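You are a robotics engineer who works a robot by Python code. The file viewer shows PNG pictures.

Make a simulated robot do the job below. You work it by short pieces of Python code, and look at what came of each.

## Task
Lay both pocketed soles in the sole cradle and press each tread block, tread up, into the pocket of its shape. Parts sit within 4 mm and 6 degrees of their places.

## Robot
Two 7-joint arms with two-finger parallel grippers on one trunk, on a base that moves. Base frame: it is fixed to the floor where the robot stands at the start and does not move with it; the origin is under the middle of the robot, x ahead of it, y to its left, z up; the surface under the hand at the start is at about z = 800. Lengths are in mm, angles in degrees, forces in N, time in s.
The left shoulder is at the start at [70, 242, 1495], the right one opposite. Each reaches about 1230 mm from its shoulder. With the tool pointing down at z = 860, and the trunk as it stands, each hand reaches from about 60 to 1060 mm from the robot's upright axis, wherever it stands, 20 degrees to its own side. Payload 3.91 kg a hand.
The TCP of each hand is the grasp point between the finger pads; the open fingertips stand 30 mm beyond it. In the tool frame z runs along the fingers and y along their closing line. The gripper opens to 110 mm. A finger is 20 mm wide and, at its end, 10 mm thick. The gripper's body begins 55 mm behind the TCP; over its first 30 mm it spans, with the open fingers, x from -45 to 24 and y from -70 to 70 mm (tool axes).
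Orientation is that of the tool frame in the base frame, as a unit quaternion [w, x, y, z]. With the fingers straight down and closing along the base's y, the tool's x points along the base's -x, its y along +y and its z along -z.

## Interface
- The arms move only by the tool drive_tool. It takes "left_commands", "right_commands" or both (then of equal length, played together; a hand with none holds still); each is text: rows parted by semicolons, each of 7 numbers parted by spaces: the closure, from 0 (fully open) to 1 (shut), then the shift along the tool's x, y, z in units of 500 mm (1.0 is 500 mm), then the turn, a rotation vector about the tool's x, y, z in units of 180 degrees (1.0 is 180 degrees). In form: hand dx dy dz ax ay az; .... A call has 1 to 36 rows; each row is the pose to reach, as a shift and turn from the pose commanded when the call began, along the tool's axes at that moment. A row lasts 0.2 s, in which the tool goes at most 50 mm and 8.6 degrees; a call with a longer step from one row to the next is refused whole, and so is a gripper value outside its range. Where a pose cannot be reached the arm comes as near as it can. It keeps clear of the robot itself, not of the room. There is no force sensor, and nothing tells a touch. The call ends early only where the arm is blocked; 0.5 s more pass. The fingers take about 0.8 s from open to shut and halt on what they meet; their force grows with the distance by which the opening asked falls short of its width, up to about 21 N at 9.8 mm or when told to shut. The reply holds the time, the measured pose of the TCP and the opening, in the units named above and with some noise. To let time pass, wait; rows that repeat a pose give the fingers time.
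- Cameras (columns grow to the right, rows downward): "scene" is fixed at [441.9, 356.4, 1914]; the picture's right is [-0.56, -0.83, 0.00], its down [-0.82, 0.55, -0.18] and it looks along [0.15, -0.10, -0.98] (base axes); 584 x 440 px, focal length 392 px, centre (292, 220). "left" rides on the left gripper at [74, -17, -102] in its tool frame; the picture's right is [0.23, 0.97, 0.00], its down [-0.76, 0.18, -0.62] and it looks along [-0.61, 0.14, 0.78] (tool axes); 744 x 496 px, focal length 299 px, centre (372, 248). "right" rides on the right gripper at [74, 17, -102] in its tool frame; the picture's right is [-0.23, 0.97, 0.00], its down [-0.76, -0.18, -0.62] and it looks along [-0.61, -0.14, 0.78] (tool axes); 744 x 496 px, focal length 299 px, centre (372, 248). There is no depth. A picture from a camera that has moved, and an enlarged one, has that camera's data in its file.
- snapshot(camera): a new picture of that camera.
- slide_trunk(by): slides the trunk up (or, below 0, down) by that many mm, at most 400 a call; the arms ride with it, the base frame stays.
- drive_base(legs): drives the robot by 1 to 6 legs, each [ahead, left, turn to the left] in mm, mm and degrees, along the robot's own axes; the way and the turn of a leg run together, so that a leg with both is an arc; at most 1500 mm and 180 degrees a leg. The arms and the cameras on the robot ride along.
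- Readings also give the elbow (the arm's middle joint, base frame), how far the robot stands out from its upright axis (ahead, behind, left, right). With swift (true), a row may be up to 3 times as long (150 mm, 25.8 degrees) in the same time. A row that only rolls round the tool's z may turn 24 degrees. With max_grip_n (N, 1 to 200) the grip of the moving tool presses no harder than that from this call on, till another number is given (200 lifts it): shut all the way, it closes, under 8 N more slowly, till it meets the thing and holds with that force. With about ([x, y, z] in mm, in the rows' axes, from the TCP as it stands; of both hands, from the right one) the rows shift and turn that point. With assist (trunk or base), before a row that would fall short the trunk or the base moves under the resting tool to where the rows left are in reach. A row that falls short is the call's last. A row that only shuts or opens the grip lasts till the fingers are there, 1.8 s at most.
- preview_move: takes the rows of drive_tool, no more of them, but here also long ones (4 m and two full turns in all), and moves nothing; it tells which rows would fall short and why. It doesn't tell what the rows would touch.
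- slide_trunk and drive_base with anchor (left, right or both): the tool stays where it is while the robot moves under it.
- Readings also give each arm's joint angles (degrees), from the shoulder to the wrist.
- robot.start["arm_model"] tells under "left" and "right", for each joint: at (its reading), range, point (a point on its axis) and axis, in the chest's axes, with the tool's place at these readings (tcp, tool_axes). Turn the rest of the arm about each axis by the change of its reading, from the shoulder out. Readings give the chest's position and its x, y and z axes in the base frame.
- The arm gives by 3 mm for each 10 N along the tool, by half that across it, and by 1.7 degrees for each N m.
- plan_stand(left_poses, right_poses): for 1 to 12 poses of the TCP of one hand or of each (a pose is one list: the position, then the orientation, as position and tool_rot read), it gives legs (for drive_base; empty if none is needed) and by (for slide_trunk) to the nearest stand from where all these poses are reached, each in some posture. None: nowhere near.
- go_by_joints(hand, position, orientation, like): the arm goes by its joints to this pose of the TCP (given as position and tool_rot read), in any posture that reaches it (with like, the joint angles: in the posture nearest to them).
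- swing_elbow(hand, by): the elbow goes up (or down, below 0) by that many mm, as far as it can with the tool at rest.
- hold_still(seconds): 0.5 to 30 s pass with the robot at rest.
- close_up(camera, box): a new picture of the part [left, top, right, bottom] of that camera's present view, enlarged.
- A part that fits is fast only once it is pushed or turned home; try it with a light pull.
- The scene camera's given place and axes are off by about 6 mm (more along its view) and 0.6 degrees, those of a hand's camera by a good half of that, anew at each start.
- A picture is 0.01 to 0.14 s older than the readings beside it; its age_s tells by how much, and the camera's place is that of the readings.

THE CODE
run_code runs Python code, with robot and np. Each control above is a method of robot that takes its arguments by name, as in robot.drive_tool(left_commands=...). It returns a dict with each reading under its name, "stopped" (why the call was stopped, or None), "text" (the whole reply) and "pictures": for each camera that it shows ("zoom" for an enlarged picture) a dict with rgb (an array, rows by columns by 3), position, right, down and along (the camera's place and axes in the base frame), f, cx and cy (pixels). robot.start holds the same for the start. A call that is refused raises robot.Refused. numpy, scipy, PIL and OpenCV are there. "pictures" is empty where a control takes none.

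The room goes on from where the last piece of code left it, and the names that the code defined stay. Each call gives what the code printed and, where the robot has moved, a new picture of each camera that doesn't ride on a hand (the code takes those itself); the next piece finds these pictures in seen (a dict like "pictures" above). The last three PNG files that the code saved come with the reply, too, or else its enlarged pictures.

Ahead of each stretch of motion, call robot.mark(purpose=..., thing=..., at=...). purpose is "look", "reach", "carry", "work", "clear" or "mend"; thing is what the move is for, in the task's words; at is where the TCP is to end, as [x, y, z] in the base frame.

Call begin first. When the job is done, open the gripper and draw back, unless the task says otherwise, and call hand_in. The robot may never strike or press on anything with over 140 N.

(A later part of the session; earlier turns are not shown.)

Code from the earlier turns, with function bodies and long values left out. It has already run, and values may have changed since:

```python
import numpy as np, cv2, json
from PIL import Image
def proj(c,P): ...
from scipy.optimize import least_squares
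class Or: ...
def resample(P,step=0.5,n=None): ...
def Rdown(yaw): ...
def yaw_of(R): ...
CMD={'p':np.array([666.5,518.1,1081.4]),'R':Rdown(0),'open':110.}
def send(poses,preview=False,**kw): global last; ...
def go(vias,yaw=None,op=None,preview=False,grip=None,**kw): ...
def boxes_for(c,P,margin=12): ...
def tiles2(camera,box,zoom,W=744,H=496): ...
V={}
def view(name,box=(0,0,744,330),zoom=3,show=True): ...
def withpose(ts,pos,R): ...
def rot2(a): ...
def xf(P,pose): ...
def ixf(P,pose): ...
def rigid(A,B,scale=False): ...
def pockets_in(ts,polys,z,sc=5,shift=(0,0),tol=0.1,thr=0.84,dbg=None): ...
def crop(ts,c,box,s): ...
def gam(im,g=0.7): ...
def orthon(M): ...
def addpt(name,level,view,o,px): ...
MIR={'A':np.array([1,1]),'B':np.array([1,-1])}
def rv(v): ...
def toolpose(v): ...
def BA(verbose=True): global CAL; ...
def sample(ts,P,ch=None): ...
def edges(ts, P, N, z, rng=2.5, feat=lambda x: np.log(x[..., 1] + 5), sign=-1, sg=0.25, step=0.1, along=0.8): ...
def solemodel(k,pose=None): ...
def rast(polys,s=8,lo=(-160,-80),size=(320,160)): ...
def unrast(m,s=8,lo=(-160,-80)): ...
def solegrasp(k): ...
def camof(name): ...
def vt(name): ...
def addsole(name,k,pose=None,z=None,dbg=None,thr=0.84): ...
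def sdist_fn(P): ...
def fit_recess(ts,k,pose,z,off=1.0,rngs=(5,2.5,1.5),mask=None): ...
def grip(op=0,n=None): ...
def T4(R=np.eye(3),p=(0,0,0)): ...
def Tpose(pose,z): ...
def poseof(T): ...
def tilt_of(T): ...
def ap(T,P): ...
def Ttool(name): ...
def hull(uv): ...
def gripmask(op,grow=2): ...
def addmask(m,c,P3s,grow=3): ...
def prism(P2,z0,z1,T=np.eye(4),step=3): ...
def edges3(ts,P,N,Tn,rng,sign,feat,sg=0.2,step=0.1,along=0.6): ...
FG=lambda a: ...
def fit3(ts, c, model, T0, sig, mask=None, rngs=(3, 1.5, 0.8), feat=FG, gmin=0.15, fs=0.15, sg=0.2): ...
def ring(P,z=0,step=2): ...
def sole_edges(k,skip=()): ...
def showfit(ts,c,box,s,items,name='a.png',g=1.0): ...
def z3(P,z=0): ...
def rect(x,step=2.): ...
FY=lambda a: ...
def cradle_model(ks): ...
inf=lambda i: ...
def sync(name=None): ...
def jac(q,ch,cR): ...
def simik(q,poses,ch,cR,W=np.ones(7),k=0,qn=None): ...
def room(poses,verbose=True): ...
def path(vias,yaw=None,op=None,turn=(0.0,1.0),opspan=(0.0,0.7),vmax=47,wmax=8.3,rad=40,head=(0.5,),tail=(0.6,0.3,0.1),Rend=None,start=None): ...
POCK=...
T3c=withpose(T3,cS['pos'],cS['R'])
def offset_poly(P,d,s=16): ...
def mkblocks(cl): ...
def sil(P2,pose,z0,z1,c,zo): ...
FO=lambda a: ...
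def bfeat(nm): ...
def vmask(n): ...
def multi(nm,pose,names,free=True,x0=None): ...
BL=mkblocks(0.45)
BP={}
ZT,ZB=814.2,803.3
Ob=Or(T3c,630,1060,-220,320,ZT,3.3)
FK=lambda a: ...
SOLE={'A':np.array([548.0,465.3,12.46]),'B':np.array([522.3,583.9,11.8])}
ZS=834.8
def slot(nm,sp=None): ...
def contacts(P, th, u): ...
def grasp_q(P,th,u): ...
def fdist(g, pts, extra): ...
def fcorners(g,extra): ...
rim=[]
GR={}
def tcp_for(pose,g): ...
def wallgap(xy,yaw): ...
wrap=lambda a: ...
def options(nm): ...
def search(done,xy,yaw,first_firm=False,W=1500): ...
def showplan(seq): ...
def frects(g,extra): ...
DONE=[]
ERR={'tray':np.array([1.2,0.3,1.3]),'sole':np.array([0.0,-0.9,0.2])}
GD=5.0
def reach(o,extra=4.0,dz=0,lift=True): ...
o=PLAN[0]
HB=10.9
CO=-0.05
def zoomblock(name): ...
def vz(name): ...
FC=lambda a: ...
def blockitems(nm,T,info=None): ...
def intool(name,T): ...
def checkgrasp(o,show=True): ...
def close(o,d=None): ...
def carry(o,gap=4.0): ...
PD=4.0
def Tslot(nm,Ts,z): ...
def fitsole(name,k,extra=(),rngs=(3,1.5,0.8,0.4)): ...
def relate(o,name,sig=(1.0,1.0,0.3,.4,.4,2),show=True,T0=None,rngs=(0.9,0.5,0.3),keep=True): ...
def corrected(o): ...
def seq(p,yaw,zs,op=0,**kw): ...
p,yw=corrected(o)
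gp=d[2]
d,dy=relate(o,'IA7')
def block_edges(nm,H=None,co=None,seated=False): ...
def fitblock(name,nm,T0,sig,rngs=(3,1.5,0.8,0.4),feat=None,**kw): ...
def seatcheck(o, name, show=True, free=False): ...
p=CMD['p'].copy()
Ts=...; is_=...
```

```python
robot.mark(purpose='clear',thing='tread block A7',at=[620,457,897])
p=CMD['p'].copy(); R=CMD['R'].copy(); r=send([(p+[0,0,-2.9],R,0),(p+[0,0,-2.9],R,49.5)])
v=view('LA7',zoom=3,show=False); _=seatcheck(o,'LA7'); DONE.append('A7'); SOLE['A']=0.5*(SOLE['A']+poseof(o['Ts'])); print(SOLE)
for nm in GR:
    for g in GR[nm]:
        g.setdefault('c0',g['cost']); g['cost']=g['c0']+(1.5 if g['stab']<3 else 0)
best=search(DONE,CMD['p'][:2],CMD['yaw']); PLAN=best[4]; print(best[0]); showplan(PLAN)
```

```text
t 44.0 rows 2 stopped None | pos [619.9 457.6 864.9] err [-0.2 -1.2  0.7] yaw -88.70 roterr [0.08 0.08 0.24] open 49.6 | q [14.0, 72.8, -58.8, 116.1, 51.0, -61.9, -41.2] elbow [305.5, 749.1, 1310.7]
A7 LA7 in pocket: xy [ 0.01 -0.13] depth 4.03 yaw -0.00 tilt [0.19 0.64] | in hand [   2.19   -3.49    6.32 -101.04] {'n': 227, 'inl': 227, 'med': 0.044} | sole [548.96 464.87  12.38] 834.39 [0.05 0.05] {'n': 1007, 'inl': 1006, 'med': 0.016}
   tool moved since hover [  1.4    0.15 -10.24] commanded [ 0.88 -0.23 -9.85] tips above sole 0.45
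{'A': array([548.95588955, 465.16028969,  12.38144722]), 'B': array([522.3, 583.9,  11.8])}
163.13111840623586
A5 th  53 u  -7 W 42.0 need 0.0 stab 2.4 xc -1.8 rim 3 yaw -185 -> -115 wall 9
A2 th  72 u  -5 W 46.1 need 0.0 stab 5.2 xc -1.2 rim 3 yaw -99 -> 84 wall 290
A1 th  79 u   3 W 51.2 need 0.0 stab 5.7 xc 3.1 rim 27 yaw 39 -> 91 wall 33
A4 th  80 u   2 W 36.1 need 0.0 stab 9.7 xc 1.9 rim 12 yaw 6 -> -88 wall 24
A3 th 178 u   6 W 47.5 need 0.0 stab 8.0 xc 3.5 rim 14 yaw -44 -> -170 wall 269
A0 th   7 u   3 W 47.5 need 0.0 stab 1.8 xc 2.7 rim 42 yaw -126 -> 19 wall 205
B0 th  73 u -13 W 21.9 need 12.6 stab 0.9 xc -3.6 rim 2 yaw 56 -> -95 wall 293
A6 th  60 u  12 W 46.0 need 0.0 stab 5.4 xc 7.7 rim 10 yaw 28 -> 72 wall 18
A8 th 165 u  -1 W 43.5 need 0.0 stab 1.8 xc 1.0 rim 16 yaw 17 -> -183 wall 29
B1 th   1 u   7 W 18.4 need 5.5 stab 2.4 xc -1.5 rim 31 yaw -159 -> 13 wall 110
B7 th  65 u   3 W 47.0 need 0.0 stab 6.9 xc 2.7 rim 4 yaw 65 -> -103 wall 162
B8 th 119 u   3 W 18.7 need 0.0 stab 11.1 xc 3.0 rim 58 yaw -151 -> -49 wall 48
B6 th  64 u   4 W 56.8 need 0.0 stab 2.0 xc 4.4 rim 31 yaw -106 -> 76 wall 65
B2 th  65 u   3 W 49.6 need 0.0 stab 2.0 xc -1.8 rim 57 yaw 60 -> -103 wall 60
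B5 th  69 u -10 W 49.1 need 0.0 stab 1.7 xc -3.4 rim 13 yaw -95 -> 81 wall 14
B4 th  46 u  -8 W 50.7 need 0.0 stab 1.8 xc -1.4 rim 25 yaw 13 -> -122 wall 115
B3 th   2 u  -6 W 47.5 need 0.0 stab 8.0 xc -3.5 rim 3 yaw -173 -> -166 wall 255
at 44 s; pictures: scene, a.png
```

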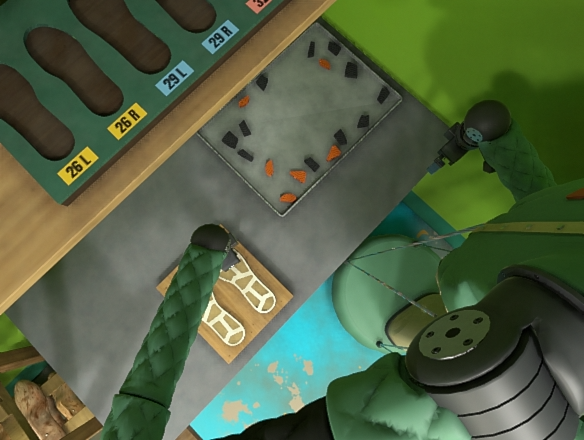

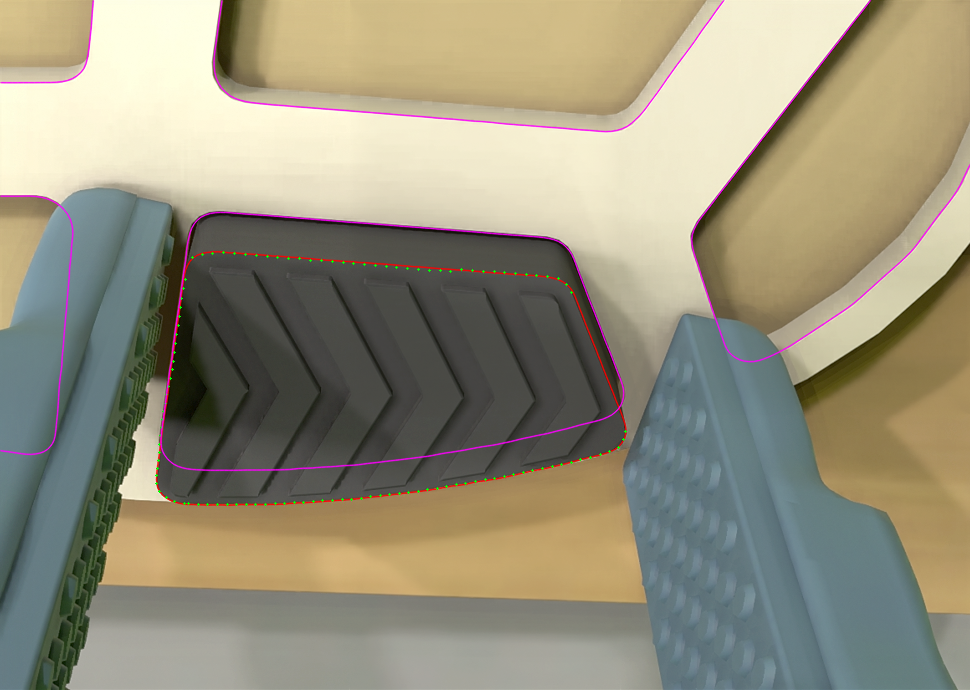

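```python
for co in(0,-0.05,-0.1,-0.15,-0.2):
    Tb,ib=fitblock('LA7','A7',Tslot('A7',o['Ts'],HB-4),[.25,.25,1.5,.05,.05,.6],rngs=(0.5,0.3),seated=True,co=co); rel=np.linalg.inv(Tslot('A7',o['Ts'],0))@Tb; print(co,rel[:3,3].round(2),inf(ib))
def checkgrasp(o,show=True):
    nm=o['nm'];g=o['g'];name='G'+nm
    T,i_=fitblock(name,nm,Tpose(BP[nm],ZT),[1.5,1.5,0.5,.1,.1,1.5],rngs=(2.5,1.2,0.7,0.4)); a=intool(name,T); s=1 if abs(wrap(a[3]-g['th']))<90 else -1
    e=np.array([a[0]+s*g['u'],a[1]+s*g['yc'],a[2]-GD]); R=Ttool(name)[:3,:3]; ew=R@[-e[0],e[1],-e[2]]   # block minus where it should be
    print(nm,'seen',(poseof(T)-BP[nm]).round(2),'z %.2f'%T[2,3],inf(i_),'| off ahead %.2f left %.2f depth %.2f th %.1f'%(e[0],e[1],a[2],wrap(2*(a[3]-g['th']))/2),'| world',ew.round(2))
    if show: showfit(vz(name),camof(name),np.array([290,135,484,273]),4,blockitems(nm,T,i_),g=0.7)
    o['Tg']=T; o['ew']=ew; o['eth']=wrap(2*(a[3]-g['th']))/2; ERR['tray']=ERR['tray']-0.5*ew; return T,a
GD=4.6; ERR['tray']=np.array([0.2,-0.4,0.9]); ERR['sole']=np.array([-0.4,-1.2,1.0])
o=PLAN.pop(0); v=reach(o,extra=3.6); T,a=checkgrasp(o)
```

```text
0 [-0.01 -0.3   6.45] {'n': 227, 'inl': 223, 'med': 0.045}
-0.05 [-0.02 -0.18  6.66] {'n': 227, 'inl': 226, 'med': 0.045}
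-0.1 [-0.04 -0.1   6.84] {'n': 226, 'inl': 225, 'med': 0.05}
-0.15 [-0.06 -0.05  6.98] {'n': 227, 'inl': 227, 'med': 0.043}
-0.2 [-0.07  0.06  7.19] {'n': 227, 'inl': 227, 'med': 0.03}
shelf gap 150 wall gap 9 limit gaps [80.0, 31.0, 63.0, 23.0, 111.0, 25.0, 63.0] end elbow [ 611.  284. 1110.]
t 48.2 rows 20 stopped None | pos [ 756.8 -190.9  846.5] err [ 0.5 -1.9  7.8] yaw 174.50 roterr [-0.47 -0.32 -0.  ] open 48.3 | q [44.8, 8.7, -85.5, 86.2, 45.2, -83.9, -107.4] elbow [622.9, 289.0, 1113.3]
A5 seen [   0.42    1.13 -359.91] z 814.85 {'n': 204, 'inl': 175, 'med': 0.066} | off ahead 0.24 left -2.93 depth -1.42 th -0.0 | world [ 0.07  2.91 -6.04]
at 48 s; pictures: scene, v.png, a.png
```

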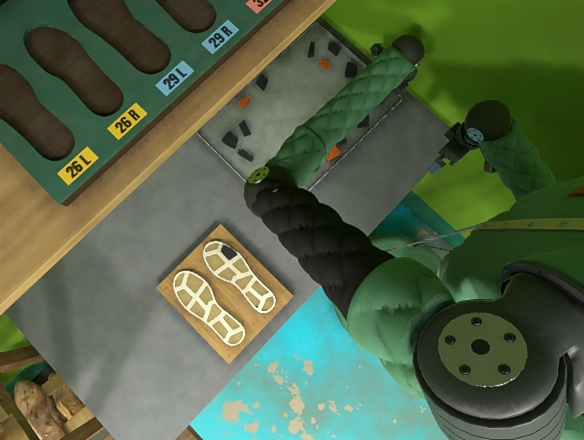

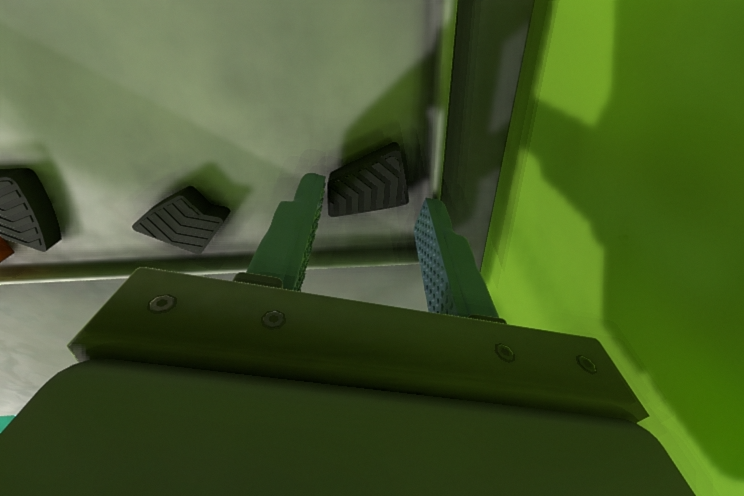

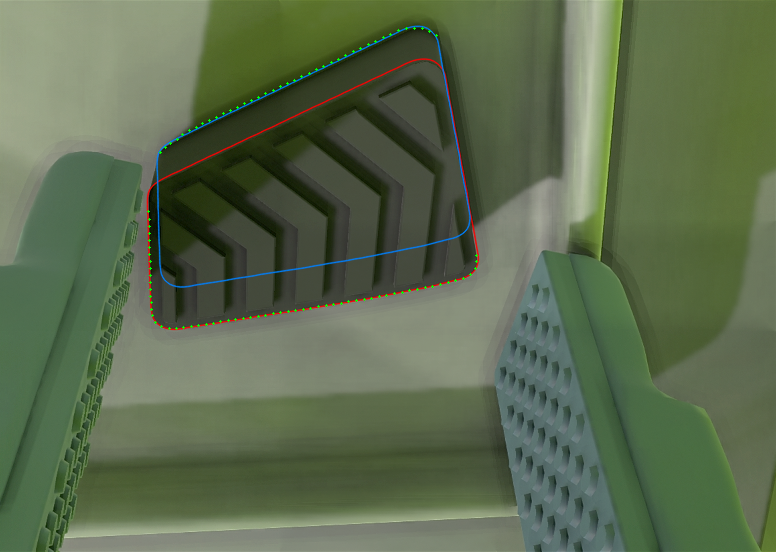

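```python
ERR['tray']=np.array([0.3,-1.2,0.9])
Tt=Ttool('GA5'); tips=[ap(Tt,[[x,y,30] for x,y in((-10,s*24.15),(10,s*24.15),(10,s*34.2),(-10,s*34.2))]) for s in(1,-1)]; print(np.round(tips,1))
ims=[]
for ts in (vt('GA5'),T3c,vt('R0')):
    oo=Or(ts,715,825,-245,-155,816,6); im=gam(oo.im,0.65).copy()
    for P in tips: oo.draw(im,P[:,:2],(0,0,255))
    for a,n in rim[:2]:
        t=np.array([-n[1],n[0]]); oo.draw(im,np.array([a-600*t,a+600*t]),(255,0,0))
    ims.append(im)
Image.fromarray(np.hstack(ims)).save('a.png')
```

```text
[[[ 744.6 -214.3  816.3]
  [ 764.5 -216.2  816.4]
  [ 763.6 -226.2  816.5]
  [ 743.6 -224.4  816.4]]

 [[ 749.2 -166.3  816.1]
  [ 769.1 -168.2  816.2]
  [ 770.  -158.2  816.1]
  [ 750.1 -156.3  816. ]]]
at 48 s; pictures: a.png
```

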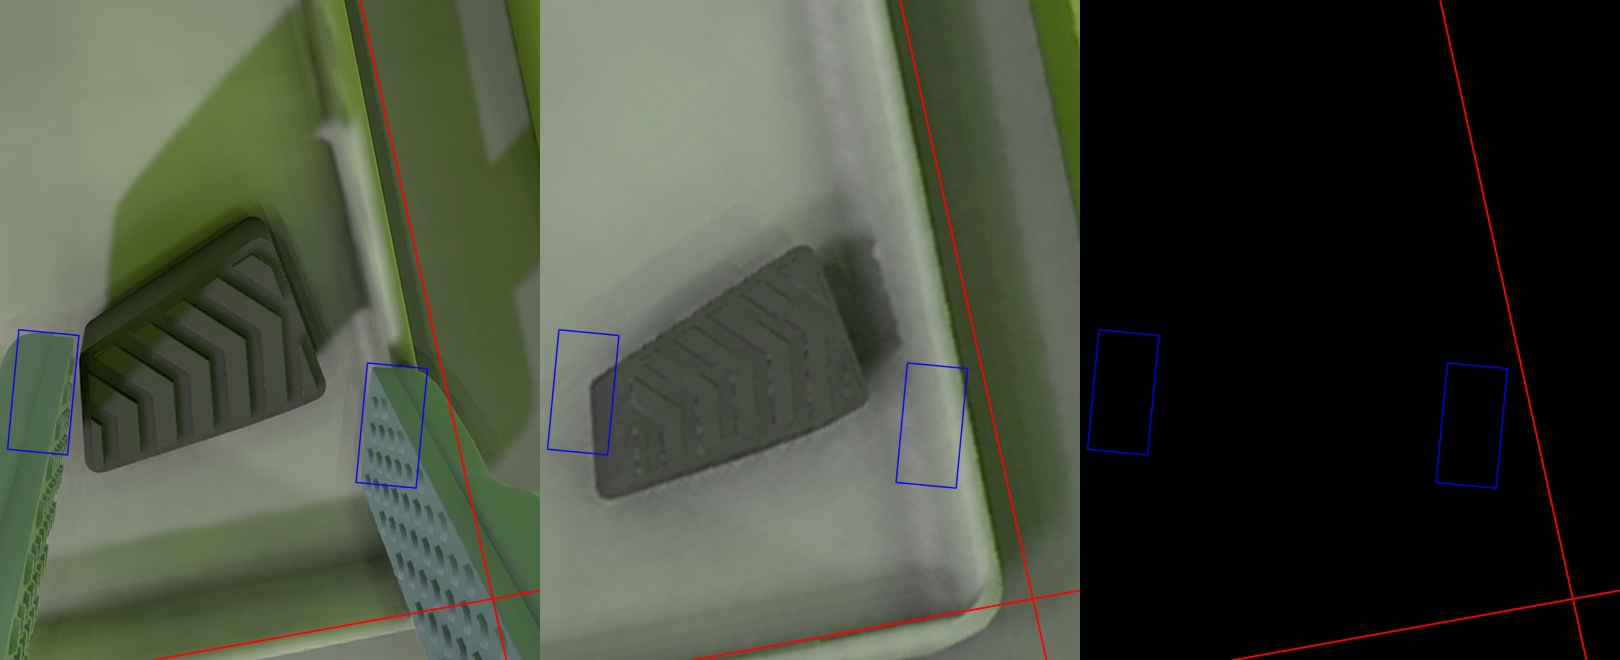

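```python
ims=[]
for i,(a,n) in enumerate(rim):
    t=np.array([-n[1],n[0]]); ang=[12.1,102.1,192.1,282.1][i]; n2=np.array([np.cos(np.radians(ang)),np.sin(np.radians(ang))]); t2=np.array([-n2[1],n2[0]])
    ctr=np.array([845,40.]); base=ctr+n2*((a-ctr)@n2); half=(300,215,300,215)[i]
    ss=np.arange(-half,half,0.4); dd=np.arange(-22,30,0.2)
    P=base+ss[None,:,None]*t2+dd[:,None,None]*n2; im=np.nan_to_num(sample(T3c,np.dstack([P,np.full(P.shape[:2],816.)]))).astype(np.uint8); im=gam(im,0.7)
    im=np.ascontiguousarray(np.pad(im,((0,6),(0,1500-im.shape[1]),(0,0))))
    for d_ in range(-20,30,5): cv2.putText(im,str(d_),(0,int((d_+22)/0.2)+4),0,0.4,(255,0,0),1); cv2.line(im,(25,int((d_+22)/0.2)),(60,int((d_+22)/0.2)),(255,0,0),1)
    ims.append(im); print(i,base.round(2),n2.round(4))
Image.fromarray(np.vstack(ims)).save('a.png')
```

```text
0 [690.37   6.85] [0.9778 0.2096]
1 [ 896.42 -199.83] [-0.2096  0.9778]
2 [1032.21   80.13] [-0.9778 -0.2096]
3 [787.86 306.56] [ 0.2096 -0.9778]
at 48 s; pictures: a.png
```

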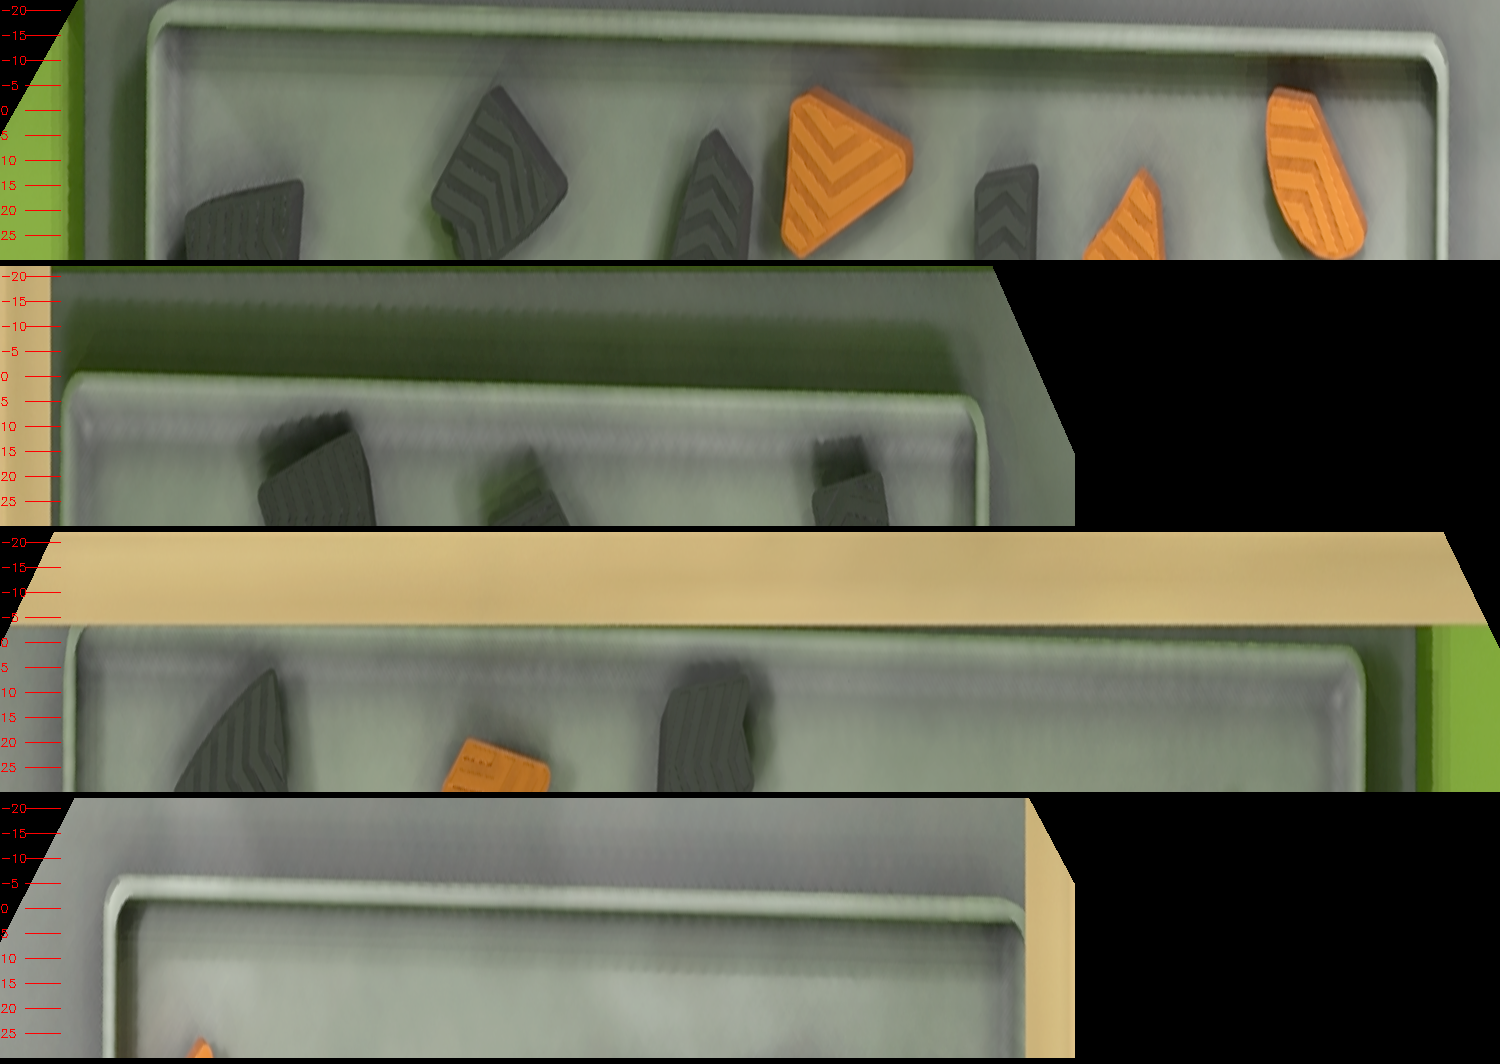

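```python
BASES=[([690.37,6.85],12.1,(-232,-16.6),(268,-10.6)),([896.42,-199.83],102.1,(-179,4.2),(169,8.8)),([1032.21,80.13],192.1,(-260,-0.6),(236,5.6)),([787.86,306.56],282.1,(-163,-2.2),(185,2.4))]
rim=[]
for b,ang,p1,p2 in BASES:
    n2=np.array([np.cos(np.radians(ang)),np.sin(np.radians(ang))]); t2=np.array([-n2[1],n2[0]]); a1,a2=[np.array(b)+t2*s+n2*(d+1.0) for s,d in(p1,p2)]
    t=(a2-a1)/np.linalg.norm(a2-a1); n=np.array([t[1],-t[0]]); rim.append((a1,n)); print(np.degrees(np.arctan2(n[1],n[0])).round(2),end=' ')
print()
def mkGR(names,ex=3.0,rimmin=1.5):
  for nm in names:
    P=BL[nm]; Pd=resample(P,0.25); L=[]
    nb={o:ixf(xf(BL[o][::2],slot(o)),slot(nm)) for o in BL if o!=nm and np.linalg.norm(slot(o)[:2]-slot(nm)[:2])<95}
    tb={o:ixf(xf(BL[o][::2],BP[o]),BP[nm]) for o in BL if o!=nm and o not in DONE and np.linalg.norm(BP[o][:2]-BP[nm][:2])<100}
    for th in np.arange(0,180,1.):
        for u in np.arange(-16,16.1,1.):
            g=grasp_q(Pd,th,u)
            if g is None or g['need']>14 or abs(g['xc'])>11: continue
            g2=[grasp_q(Pd,th,u+e) for e in(-1.2,1.2)]
            if None in g2: continue
            g['need']=max(g['need'],*[x['need'] for x in g2]); g['stab']=min(g['stab'],*[x['stab'] for x in g2])
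            if g['need']>16: continue
            C=xf(fcorners(g,ex),BP[nm]); g['rim']=min(((C-a)@n).min() for a,n in rim)
            if g['rim']<rimmin: continue
            g['sb']=frozenset(o for o,Q in nb.items() if fdist(g,Q,2.2)<1.2); g['tb']=frozenset(o for o,Q in tb.items() if fdist(g,Q,3.5)<2.5)
            if g['sb']&set(DONE): continue
            g['edge']=10-abs(u-g['xc'])
            g['cost']=g['need']*0.5+max(0,5-g['stab'])*0.8+max(0,abs(g['xc'])-3)*0.4+0.03*abs(u-g['xc'])+(1.0 if g['stab']<3 else 0)+max(0,5-g['rim'])*0.3+(max(0,4.5-g['edge'])*0.5 if g['stab']<3 else 0)
            L.append(g)
    L.sort(key=lambda g:g['cost']); keep=[]
    for g in L:
        if not any(k['sb']<=g['sb'] and k['tb']<=g['tb'] and abs((k['th']-g['th']+90)%180-90)<25 for k in keep): keep.append(g)
    GR[nm]=[g for g in keep if g['cost']<18]
def showGR(nm,n=6):
    print(nm)
    for g in GR[nm][:n]: print('   th %3d u %3d W %.1f need %.1f stab %.1f xc %.1f rim %.1f cost %.1f'%(g['th'],g['u'],g['W'],g['need'],g['stab'],g['xc'],g['rim'],g['cost']),sorted(g['sb']),sorted(g['tb']))
mkGR([n for n in BL if n not in DONE])
for nm in('A5','B5','B0','A6','A4','B4','B3','B7','A2'): showGR(nm)
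best=search(DONE,CMD['p'][:2],CMD['yaw']); PLAN=best[4]; print(best[0]); showplan(PLAN)
im=gam(Ob.im,0.6).copy()
for a,n in rim:
    t=np.array([-n[1],n[0]]); Ob.draw(im,np.array([a-600*t,a+600*t]),(255,0,0))
for i,o_ in enumerate(PLAN):
    for Q in frects(o_['g'],3): Ob.draw(im,xf(Q,BP[o_['nm']]),(0,0,255),th=2)
    cv2.putText(im,'%d:%s'%(i,o_['nm']),tuple(int(x) for x in Ob.p(BP[o_['nm']][:2])+[-35,10]),0,0.8,(255,255,255),2)
Image.fromarray(im).save('a.png')
```

```text
11.41 101.34 -168.62 -78.66 
A5
   th 114 u  10 W 49.0 need 0.7 stab -0.6 xc 3.6 rim 1.8 cost 7.7 ['A3', 'A4'] []
   th 176 u   6 W 26.6 need 7.8 stab 1.6 xc -3.0 rim 15.1 cost 9.6 ['A4'] []
   th 122 u   6 W 48.2 need 7.9 stab -6.7 xc 3.5 rim 2.5 cost 15.3 ['A4'] []
B5
   th  69 u  -7 W 49.1 need 0.0 stab 1.7 xc -3.4 rim 5.8 cost 3.9 ['B3', 'B4', 'B7'] []
   th  70 u  -5 W 49.1 need 0.0 stab 1.6 xc -3.3 rim 4.5 cost 4.0 ['B3', 'B7'] []
   th  69 u -10 W 49.1 need 0.0 stab 1.7 xc -3.4 rim 8.7 cost 4.5 ['B3', 'B4'] []
   th 109 u  -9 W 40.0 need 9.5 stab 1.4 xc 0.1 rim 5.7 cost 10.7 ['B3', 'B7'] []
B0
   th  70 u  -4 W 22.9 need 0.0 stab 5.1 xc 2.7 rim 5.0 cost 0.2 ['B1'] []
   th 178 u   4 W 47.3 need 2.2 stab -1.9 xc -2.6 rim 1.6 cost 9.4 [] []
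A6
   th  60 u  12 W 46.0 need 0.0 stab 5.4 xc 7.7 rim 4.0 cost 2.3 ['A8'] []
   th 116 u  -4 W 56.8 need 0.0 stab 2.0 xc -4.4 rim 11.0 cost 3.9 ['A4'] []
   th  83 u  16 W 47.5 need 3.2 stab 0.2 xc 10.5 rim 9.6 cost 9.6 ['A4'] []
A4
   th  80 u   2 W 36.1 need 0.0 stab 9.7 xc 1.9 rim 9.2 cost 0.0 ['A3', 'A6'] []
   th  80 u   8 W 36.1 need 0.0 stab 3.7 xc 1.9 rim 15.1 cost 1.2 ['A6'] []
   th 110 u  12 W 40.8 need 0.0 stab 1.6 xc 10.5 rim 8.6 cost 6.7 ['A3', 'A6'] []
   th 116 u  16 W 41.3 need 7.0 stab -0.8 xc 8.0 rim 9.4 cost 12.6 ['A3'] []
B4
   th  99 u  -7 W 36.2 need 0.0 stab 4.8 xc -2.3 rim 4.6 cost 0.4 ['B3', 'B6'] []
   th 100 u  -8 W 36.1 need 0.0 stab 3.7 xc -1.9 rim 4.9 cost 1.2 ['B6'] []
   th  46 u  -1 W 50.7 need 0.0 stab 1.8 xc -1.4 rim 20.1 cost 3.5 ['B3', 'B5', 'B6'] []
   th  46 u   0 W 50.7 need 0.0 stab 1.8 xc -1.4 rim 19.1 cost 3.6 ['B5', 'B6'] []
   th  46 u  -4 W 50.7 need 0.0 stab 1.8 xc -1.4 rim 23.1 cost 3.6 ['B3', 'B5'] []
   th  46 u  -8 W 50.7 need 0.0 stab 1.8 xc -1.4 rim 27.1 cost 4.3 ['B3'] []
B3
   th   2 u  -6 W 47.5 need 0.0 stab 8.0 xc -3.5 rim 6.9 cost 0.3 [] []
   th  27 u   6 W 52.1 need 0.0 stab 0.6 xc 5.5 rim 6.5 cost 5.5 ['B4'] ['B7']
   th  27 u   3 W 52.1 need 0.0 stab 0.6 xc 5.5 rim 3.7 cost 6.0 ['B2'] ['B7']
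   th  30 u  12 W 51.9 need 2.1 stab -1.9 xc 5.8 rim 10.1 cost 9.2 ['B4'] []
B7
   th  65 u   3 W 47.0 need 0.0 stab 6.9 xc 2.7 rim 8.4 cost 0.0 ['B5', 'B8'] []
   th 101 u   0 W 45.6 need 0.0 stab 9.5 xc -0.2 rim 4.9 cost 0.0 ['B5', 'B8'] []
   th 101 u   4 W 45.6 need 0.0 stab 5.5 xc -0.2 rim 4.9 cost 0.2 ['B5'] []
   th  66 u   9 W 47.1 need 0.0 stab 3.7 xc 3.2 rim 4.6 cost 1.4 ['B8'] []
   th  56 u  -7 W 47.3 need 0.0 stab 0.5 xc -0.0 rim 17.6 cost 5.6 ['B5', 'B6'] ['B3']
   th 113 u -13 W 46.4 need 0.0 stab 1.7 xc -5.0 rim 1.7 cost 6.9 ['B6', 'B8'] []
A2
   th  72 u  -5 W 46.1 need 0.0 stab 5.2 xc -1.2 rim 9.2 cost 0.1 ['A0', 'A3'] []
   th   2 u -10 W 22.2 need 0.0 stab 7.6 xc -4.0 rim 46.6 cost 0.6 ['A1'] []
   th 100 u  -8 W 48.2 need 0.0 stab 5.8 xc -4.5 rim 9.3 cost 0.7 ['A0', 'A3'] []
   th 115 u  -3 W 49.6 need 0.0 stab 2.0 xc 1.8 rim 8.0 cost 3.5 ['A3'] []
   th  66 u   7 W 46.3 need 0.0 stab 0.9 xc 0.5 rim 5.0 cost 5.0 ['A1', 'A3'] []
   th  65 u  -6 W 46.2 need 0.0 stab 0.1 xc 0.5 rim 11.0 cost 5.6 ['A0'] []
153.06308364482288
A1 th  79 u   3 W 51.2 need 0.0 stab 5.7 xc 3.1 rim 21 yaw -141 -> -89 wall 13
A5 th 176 u   6 W 26.6 need 7.8 stab 1.6 xc -3.0 rim 15 yaw -62 -> 8 wall 26
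A4 th  80 u   2 W 36.1 need 0.0 stab 9.7 xc 1.9 rim 9 yaw 6 -> -88 wall 24
A2 th  72 u  -5 W 46.1 need 0.0 stab 5.2 xc -1.2 rim 9 yaw -99 -> 84 wall 290
B0 th  70 u  -4 W 22.9 need 0.0 stab 5.1 xc 2.7 rim 5 yaw 53 -> -98 wall 301
A3 th 178 u   6 W 47.5 need 0.0 stab 8.0 xc 3.5 rim 21 yaw -44 -> -170 wall 269
A0 th   7 u   3 W 47.5 need 0.0 stab 1.8 xc 2.7 rim 42 yaw -126 -> 19 wall 205
A6 th  60 u  12 W 46.0 need 0.0 stab 5.4 xc 7.7 rim 4 yaw 28 -> 72 wall 18
A8 th 165 u  -1 W 43.5 need 0.0 stab 1.8 xc 1.0 rim 13 yaw 17 -> -183 wall 29
B1 th   0 u  -1 W 19.7 need 4.8 stab 3.1 xc -9.3 rim 28 yaw -160 -> 12 wall 102
B7 th  65 u   3 W 47.0 need 0.0 stab 6.9 xc 2.7 rim 8 yaw 65 -> -103 wall 162
B8 th 119 u   3 W 18.7 need 0.0 stab 11.1 xc 3.0 rim 53 yaw -151 -> -49 wall 48
B6 th  64 u   4 W 56.8 need 0.0 stab 2.0 xc 4.4 rim 29 yaw -106 -> 76 wall 65
B2 th  65 u   3 W 49.6 need 0.0 stab 2.0 xc -1.8 rim 55 yaw 60 -> -103 wall 60
B5 th  69 u -10 W 49.1 need 0.0 stab 1.7 xc -3.4 rim 9 yaw -95 -> 81 wall 14
B4 th  46 u  -8 W 50.7 need 0.0 stab 1.8 xc -1.4 rim 27 yaw 13 -> -122 wall 115
B3 th   2 u  -6 W 47.5 need 0.0 stab 8.0 xc -3.5 rim 7 yaw -173 -> -166 wall 255
at 48 s; pictures: a.png
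```

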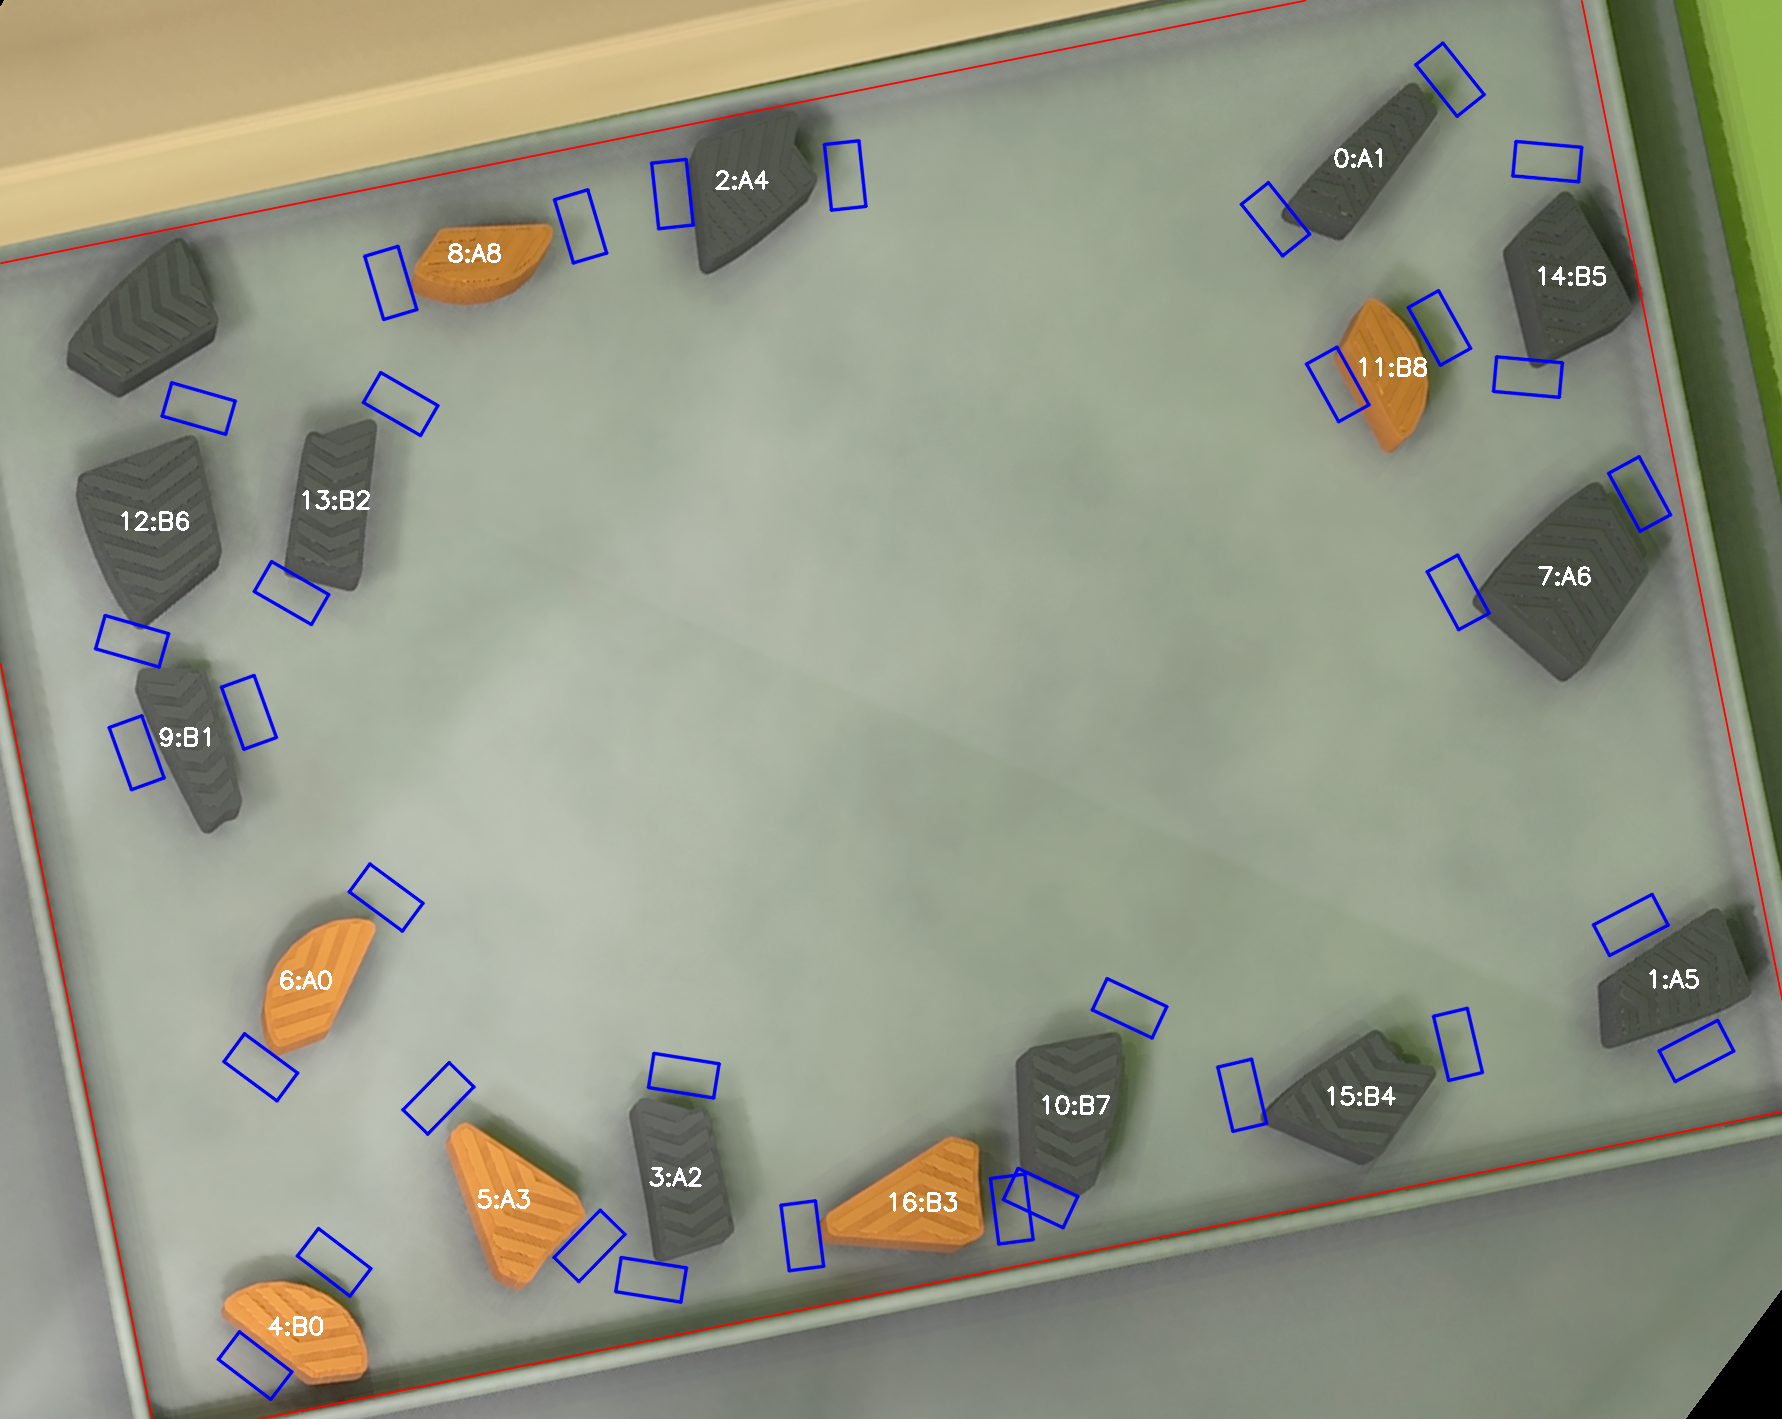

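```python
CO=-0.12
o=[x for x in options('A5') if x['g']['th']==176 and abs(x['y1']+62)<5][0]; g=o['g']
best=search(DONE+['A5'],o['pl'],o['y2']); PLAN=best[4]; showplan(PLAN)
pk=tcp_for(BP['A5'],g); tgt=np.r_[pk,ZT-GD+30]; t=tgt-ERR['tray']; c=CMD['p'].copy()
robot.mark(purpose='mend',thing='tread block A5, finger landed on the tray rim',at=[round(float(x),1) for x in tgt])
vias=[[c[0],c[1]+1,862],[(c[0]+t[0])/2-3,t[1]+22,868],[t[0],t[1],858],t]
kw=dict(yaw=o['y1'],op=g['W']+10,turn=(0.22,0.78),opspan=(0.25,0.7),rad=8,vmax=14,head=(0.6,),tail=(0.6,0.3,0.1))
poses,_=path(vias,**kw); room(poses); print([(p.round().tolist(),round(yaw_of(R))) for p,R,_ in poses])
Image.fromarray(np.zeros((8,8,3),np.uint8)).save('a.png')
```

```text
A4 th  80 u   2 W 36.1 need 0.0 stab 9.7 xc 1.9 rim 9 yaw 6 -> -88 wall 24
A2 th  72 u  -5 W 46.1 need 0.0 stab 5.2 xc -1.2 rim 9 yaw -99 -> 84 wall 290
A6 th  60 u  12 W 46.0 need 0.0 stab 5.4 xc 7.7 rim 4 yaw 28 -> 72 wall 18
A8 th 165 u  -1 W 43.5 need 0.0 stab 1.8 xc 1.0 rim 13 yaw 17 -> -183 wall 29
A1 th  79 u   3 W 51.2 need 0.0 stab 5.7 xc 3.1 rim 21 yaw -141 -> -89 wall 13
A3 th 178 u   6 W 47.5 need 0.0 stab 8.0 xc 3.5 rim 21 yaw -44 -> -170 wall 269
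A0 th   7 u   3 W 47.5 need 0.0 stab 1.8 xc 2.7 rim 42 yaw -126 -> 19 wall 205
B0 th  70 u  -4 W 22.9 need 0.0 stab 5.1 xc 2.7 rim 5 yaw 53 -> -98 wall 301
B1 th   0 u  -1 W 19.7 need 4.8 stab 3.1 xc -9.3 rim 28 yaw -160 -> 12 wall 102
B7 th  65 u   3 W 47.0 need 0.0 stab 6.9 xc 2.7 rim 8 yaw 65 -> -103 wall 162
B8 th 119 u   3 W 18.7 need 0.0 stab 11.1 xc 3.0 rim 53 yaw -151 -> -49 wall 48
B6 th  64 u   4 W 56.8 need 0.0 stab 2.0 xc 4.4 rim 29 yaw -106 -> 76 wall 65
B2 th  65 u   3 W 49.6 need 0.0 stab 2.0 xc -1.8 rim 55 yaw 60 -> -103 wall 60
B5 th  69 u -10 W 49.1 need 0.0 stab 1.7 xc -3.4 rim 9 yaw -95 -> 81 wall 14
B4 th  46 u  -8 W 50.7 need 0.0 stab 1.8 xc -1.4 rim 27 yaw 13 -> -122 wall 115
B3 th   2 u  -6 W 47.5 need 0.0 stab 8.0 xc -3.5 rim 7 yaw -173 -> -166 wall 255
shelf gap 200 wall gap 10 limit gaps [91.0, 26.0, 62.0, 54.0, 118.0, 17.0, 64.0] end elbow [ 479.  232. 1012.]
[([756.0, -189.0, 847.0], 175), ([756.0, -188.0, 858.0], 177), ([756.0, -186.0, 861.0], -175), ([756.0, -184.0, 862.0], -167), ([756.0, -181.0, 864.0], -159), ([756.0, -178.0, 864.0], -150), ([756.0, -175.0, 865.0], -142), ([756.0, -172.0, 866.0], -134), ([756.0, -169.0, 866.0], -126), ([756.0, -165.0, 867.0], -117), ([757.0, -166.0, 866.0], -109), ([757.0, -169.0, 864.0], -101), ([758.0, -172.0, 863.0], -93), ([758.0, -175.0, 862.0], -85), ([759.0, -177.0, 860.0], -76), ([760.0, -180.0, 858.0], -68), ([760.0, -183.0, 853.0], -62), ([760.0, -183.0, 844.0], -62), ([760.0, -183.0, 840.0], -62), ([760.0, -183.0, 839.0], -62)]
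at 48 s; pictures: a.png
```

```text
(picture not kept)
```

```python
r=go(vias,**kw); v=view('GA5',zoom=3); T,a=checkgrasp(o)
```

```text
t 53.3 rows 20 stopped None | pos [ 760.9 -183.4  838.7] err [ 0.6 -0.5  0. ] yaw -62.42 roterr [-0.06 -0.1   0.08] open 36.5 | q [23.9, 2.4, -57.9, 85.9, 21.3, -96.4, -4.5] elbow [478.8, 233.9, 1006.7]
A5 seen [  -0.06    0.38 -360.61] z 815.54 {'n': 246, 'inl': 220, 'med': 0.091} | off ahead 0.08 left -0.49 depth 6.69 th 0.7 | world [-0.4  -0.29  2.09]
at 53 s; pictures: scene, v.png, a.png
```

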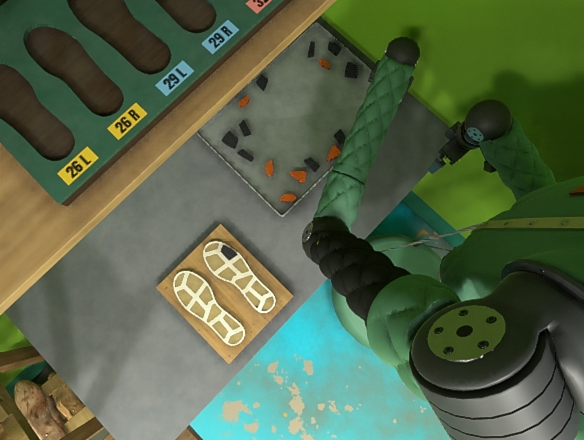

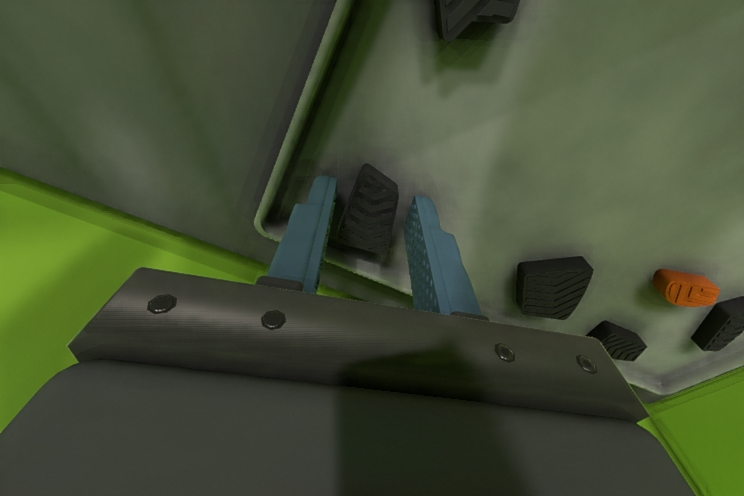

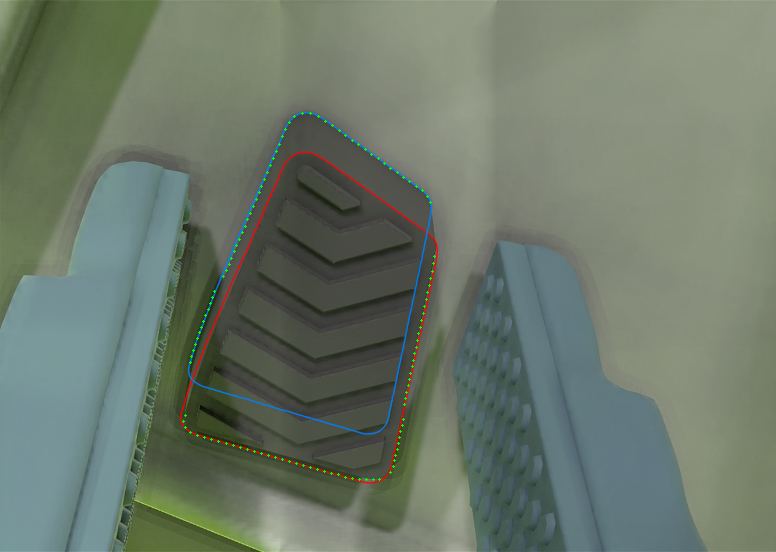

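```python
def fullfit(name,nm,T0,seated=False,zsd=5.,fix=None,show=None):
    c=camof(name); ts=vz(name); m=gripmask(V[name]['open'],grow=1); P0,N0,T0n=ring(BL[nm],step=1); x=np.array([0,0,0,0,CO,HB],float); feat=FC if int(nm[1]) in(0,3,8) else FK
    mk=lambda x:T0@T4(rv([0,0,x[3]]),x[:3])
    for rg in(0.8,0.5,0.35):
        T=mk(x); cc=ap(np.linalg.inv(T),c['pos']); s=((P0-cc)*N0).sum(1)/abs(cc[2]); far=np.where(s>0.08)[0]; nt=np.where(s<-0.15)[0]; nb=np.where(s<-0.05)[0] if not seated else np.array([],int)
        ix=np.r_[far,nt,nb]; bot=np.r_[np.zeros(len(far)+len(nt)),np.ones(len(nb))]; kind=np.r_[np.zeros(len(far)),np.ones(len(nt)),2*np.ones(len(nb))]; sg=(kind!=1)*1.
        pm=lambda x,ix,bot:P0[ix]+N0[ix]*x[4]-np.outer(bot,[0,0,x[5]])
        W=ap(T,pm(x,ix,bot)); uv=proj(c,W); ok=m[np.clip((uv[:,1]*2).astype(int),0,991),np.clip((uv[:,0]*2).astype(int),0,1487)]==0
        o_,g_=edges3(ts,W,N0[ix]@T[:3,:3].T,T0n[ix]@T[:3,:3].T,rg,sg,feat,sg=0.12); ok&=g_>np.where(kind==1,0.04,0.15); E=(W+(N0[ix]@T[:3,:3].T)*o_[:,None])[ok]; ix,bot,kind=ix[ok],bot[ok],kind[ok]
        d=E-c['pos']; d/=np.linalg.norm(d,axis=1)[:,None]
        def f(x):
            T=mk(x); n=np.cross(d,T0n[ix]@T[:3,:3].T); n/=np.linalg.norm(n,axis=1)[:,None]; return ((ap(T,pm(x,ix,bot))-c['pos'])*n).sum(1)
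        pr=lambda x:np.r_[x[2]/zsd,(x[5]-10.9)/2,(x[4]+.1)/.5] if fix is None else np.r_[x[2]/zsd,(x[5]-fix[1])/.001,(x[4]-fix[0])/.001]
        for it in range(4):
            w=1/np.sqrt(1+(f(x)/0.06)**2)/0.06/3; sres=least_squares(lambda y:np.r_[f(y)*w,pr(y)],x); x=sres.x
    r=f(x); sd=np.sqrt(np.diag(np.linalg.inv(sres.jac.T@sres.jac)))
    print(name,'dx',x[:4].round(2),'CO %.3f HB %.2f'%(x[4],x[5]),'sd z %.2f CO %.2f HB %.2f'%(sd[2],sd[4],sd[5]),'z %.2f'%mk(x)[2,3],[(int((kind==k).sum()),round(float(np.median(np.abs(r[kind==k]))),3)) for k in(0,1,2) if (kind==k).any()])
    if show: showfit(ts,c,np.array([300,140,440,270]),8,[(ap(mk(x),pm(x,np.arange(len(P0)),np.zeros(len(P0)))),(255,0,0),'l'),(E[::2],(0,255,0),'p')],g=0.6,name=show)
    return mk(x),x
_=fullfit('GA5','A5',o['Tg'],show='a.png')
oA7=dict(nm='A7'); Tg7,_=fitblock('GA7','A7',Tpose(BP['A7'],ZT),[2,2,0.6,.1,.1,2]); _=fullfit('GA7','A7',Tg7)
TsL,_=fitsole('LA7','A'); _=fullfit('LA7','A7',Tslot('A7',TsL,HB-4),seated=True)
Tp,_=fitblock('PA7','A7',Ttool('PA7')@np.linalg.inv(Ttool('GA7'))@Tg7,[1,1,0.3,.1,.1,2],rngs=(1,.5,.3)); _=fullfit('PA7','A7',Tp)
```

```text
GA5 dx [-1.78 -0.22  2.84  0.36] CO -0.469 HB 10.76 sd z 0.52 CO 0.07 HB 0.15 z 818.39 [(116, 0.017), (51, 0.024), (102, 0.029)]
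GA7 dx [0.34 0.75 1.15 0.12] CO -0.265 HB 10.69 sd z 0.51 CO 0.06 HB 0.08 z 816.17 [(105, 0.019), (74, 0.017), (100, 0.012)]
LA7 dx [-0.01  0.73  1.37 -0.02] CO -0.329 HB 10.90 sd z 0.73 CO 0.09 HB 2.00 z 842.58 [(105, 0.021), (74, 0.056)]
PA7 dx [ 0.01  0.93  1.57 -0.01] CO -0.362 HB 10.96 sd z 0.62 CO 0.08 HB 0.10 z 853.11 [(93, 0.016), (70, 0.047), (100, 0.014)]
at 53 s; pictures: a.png
```

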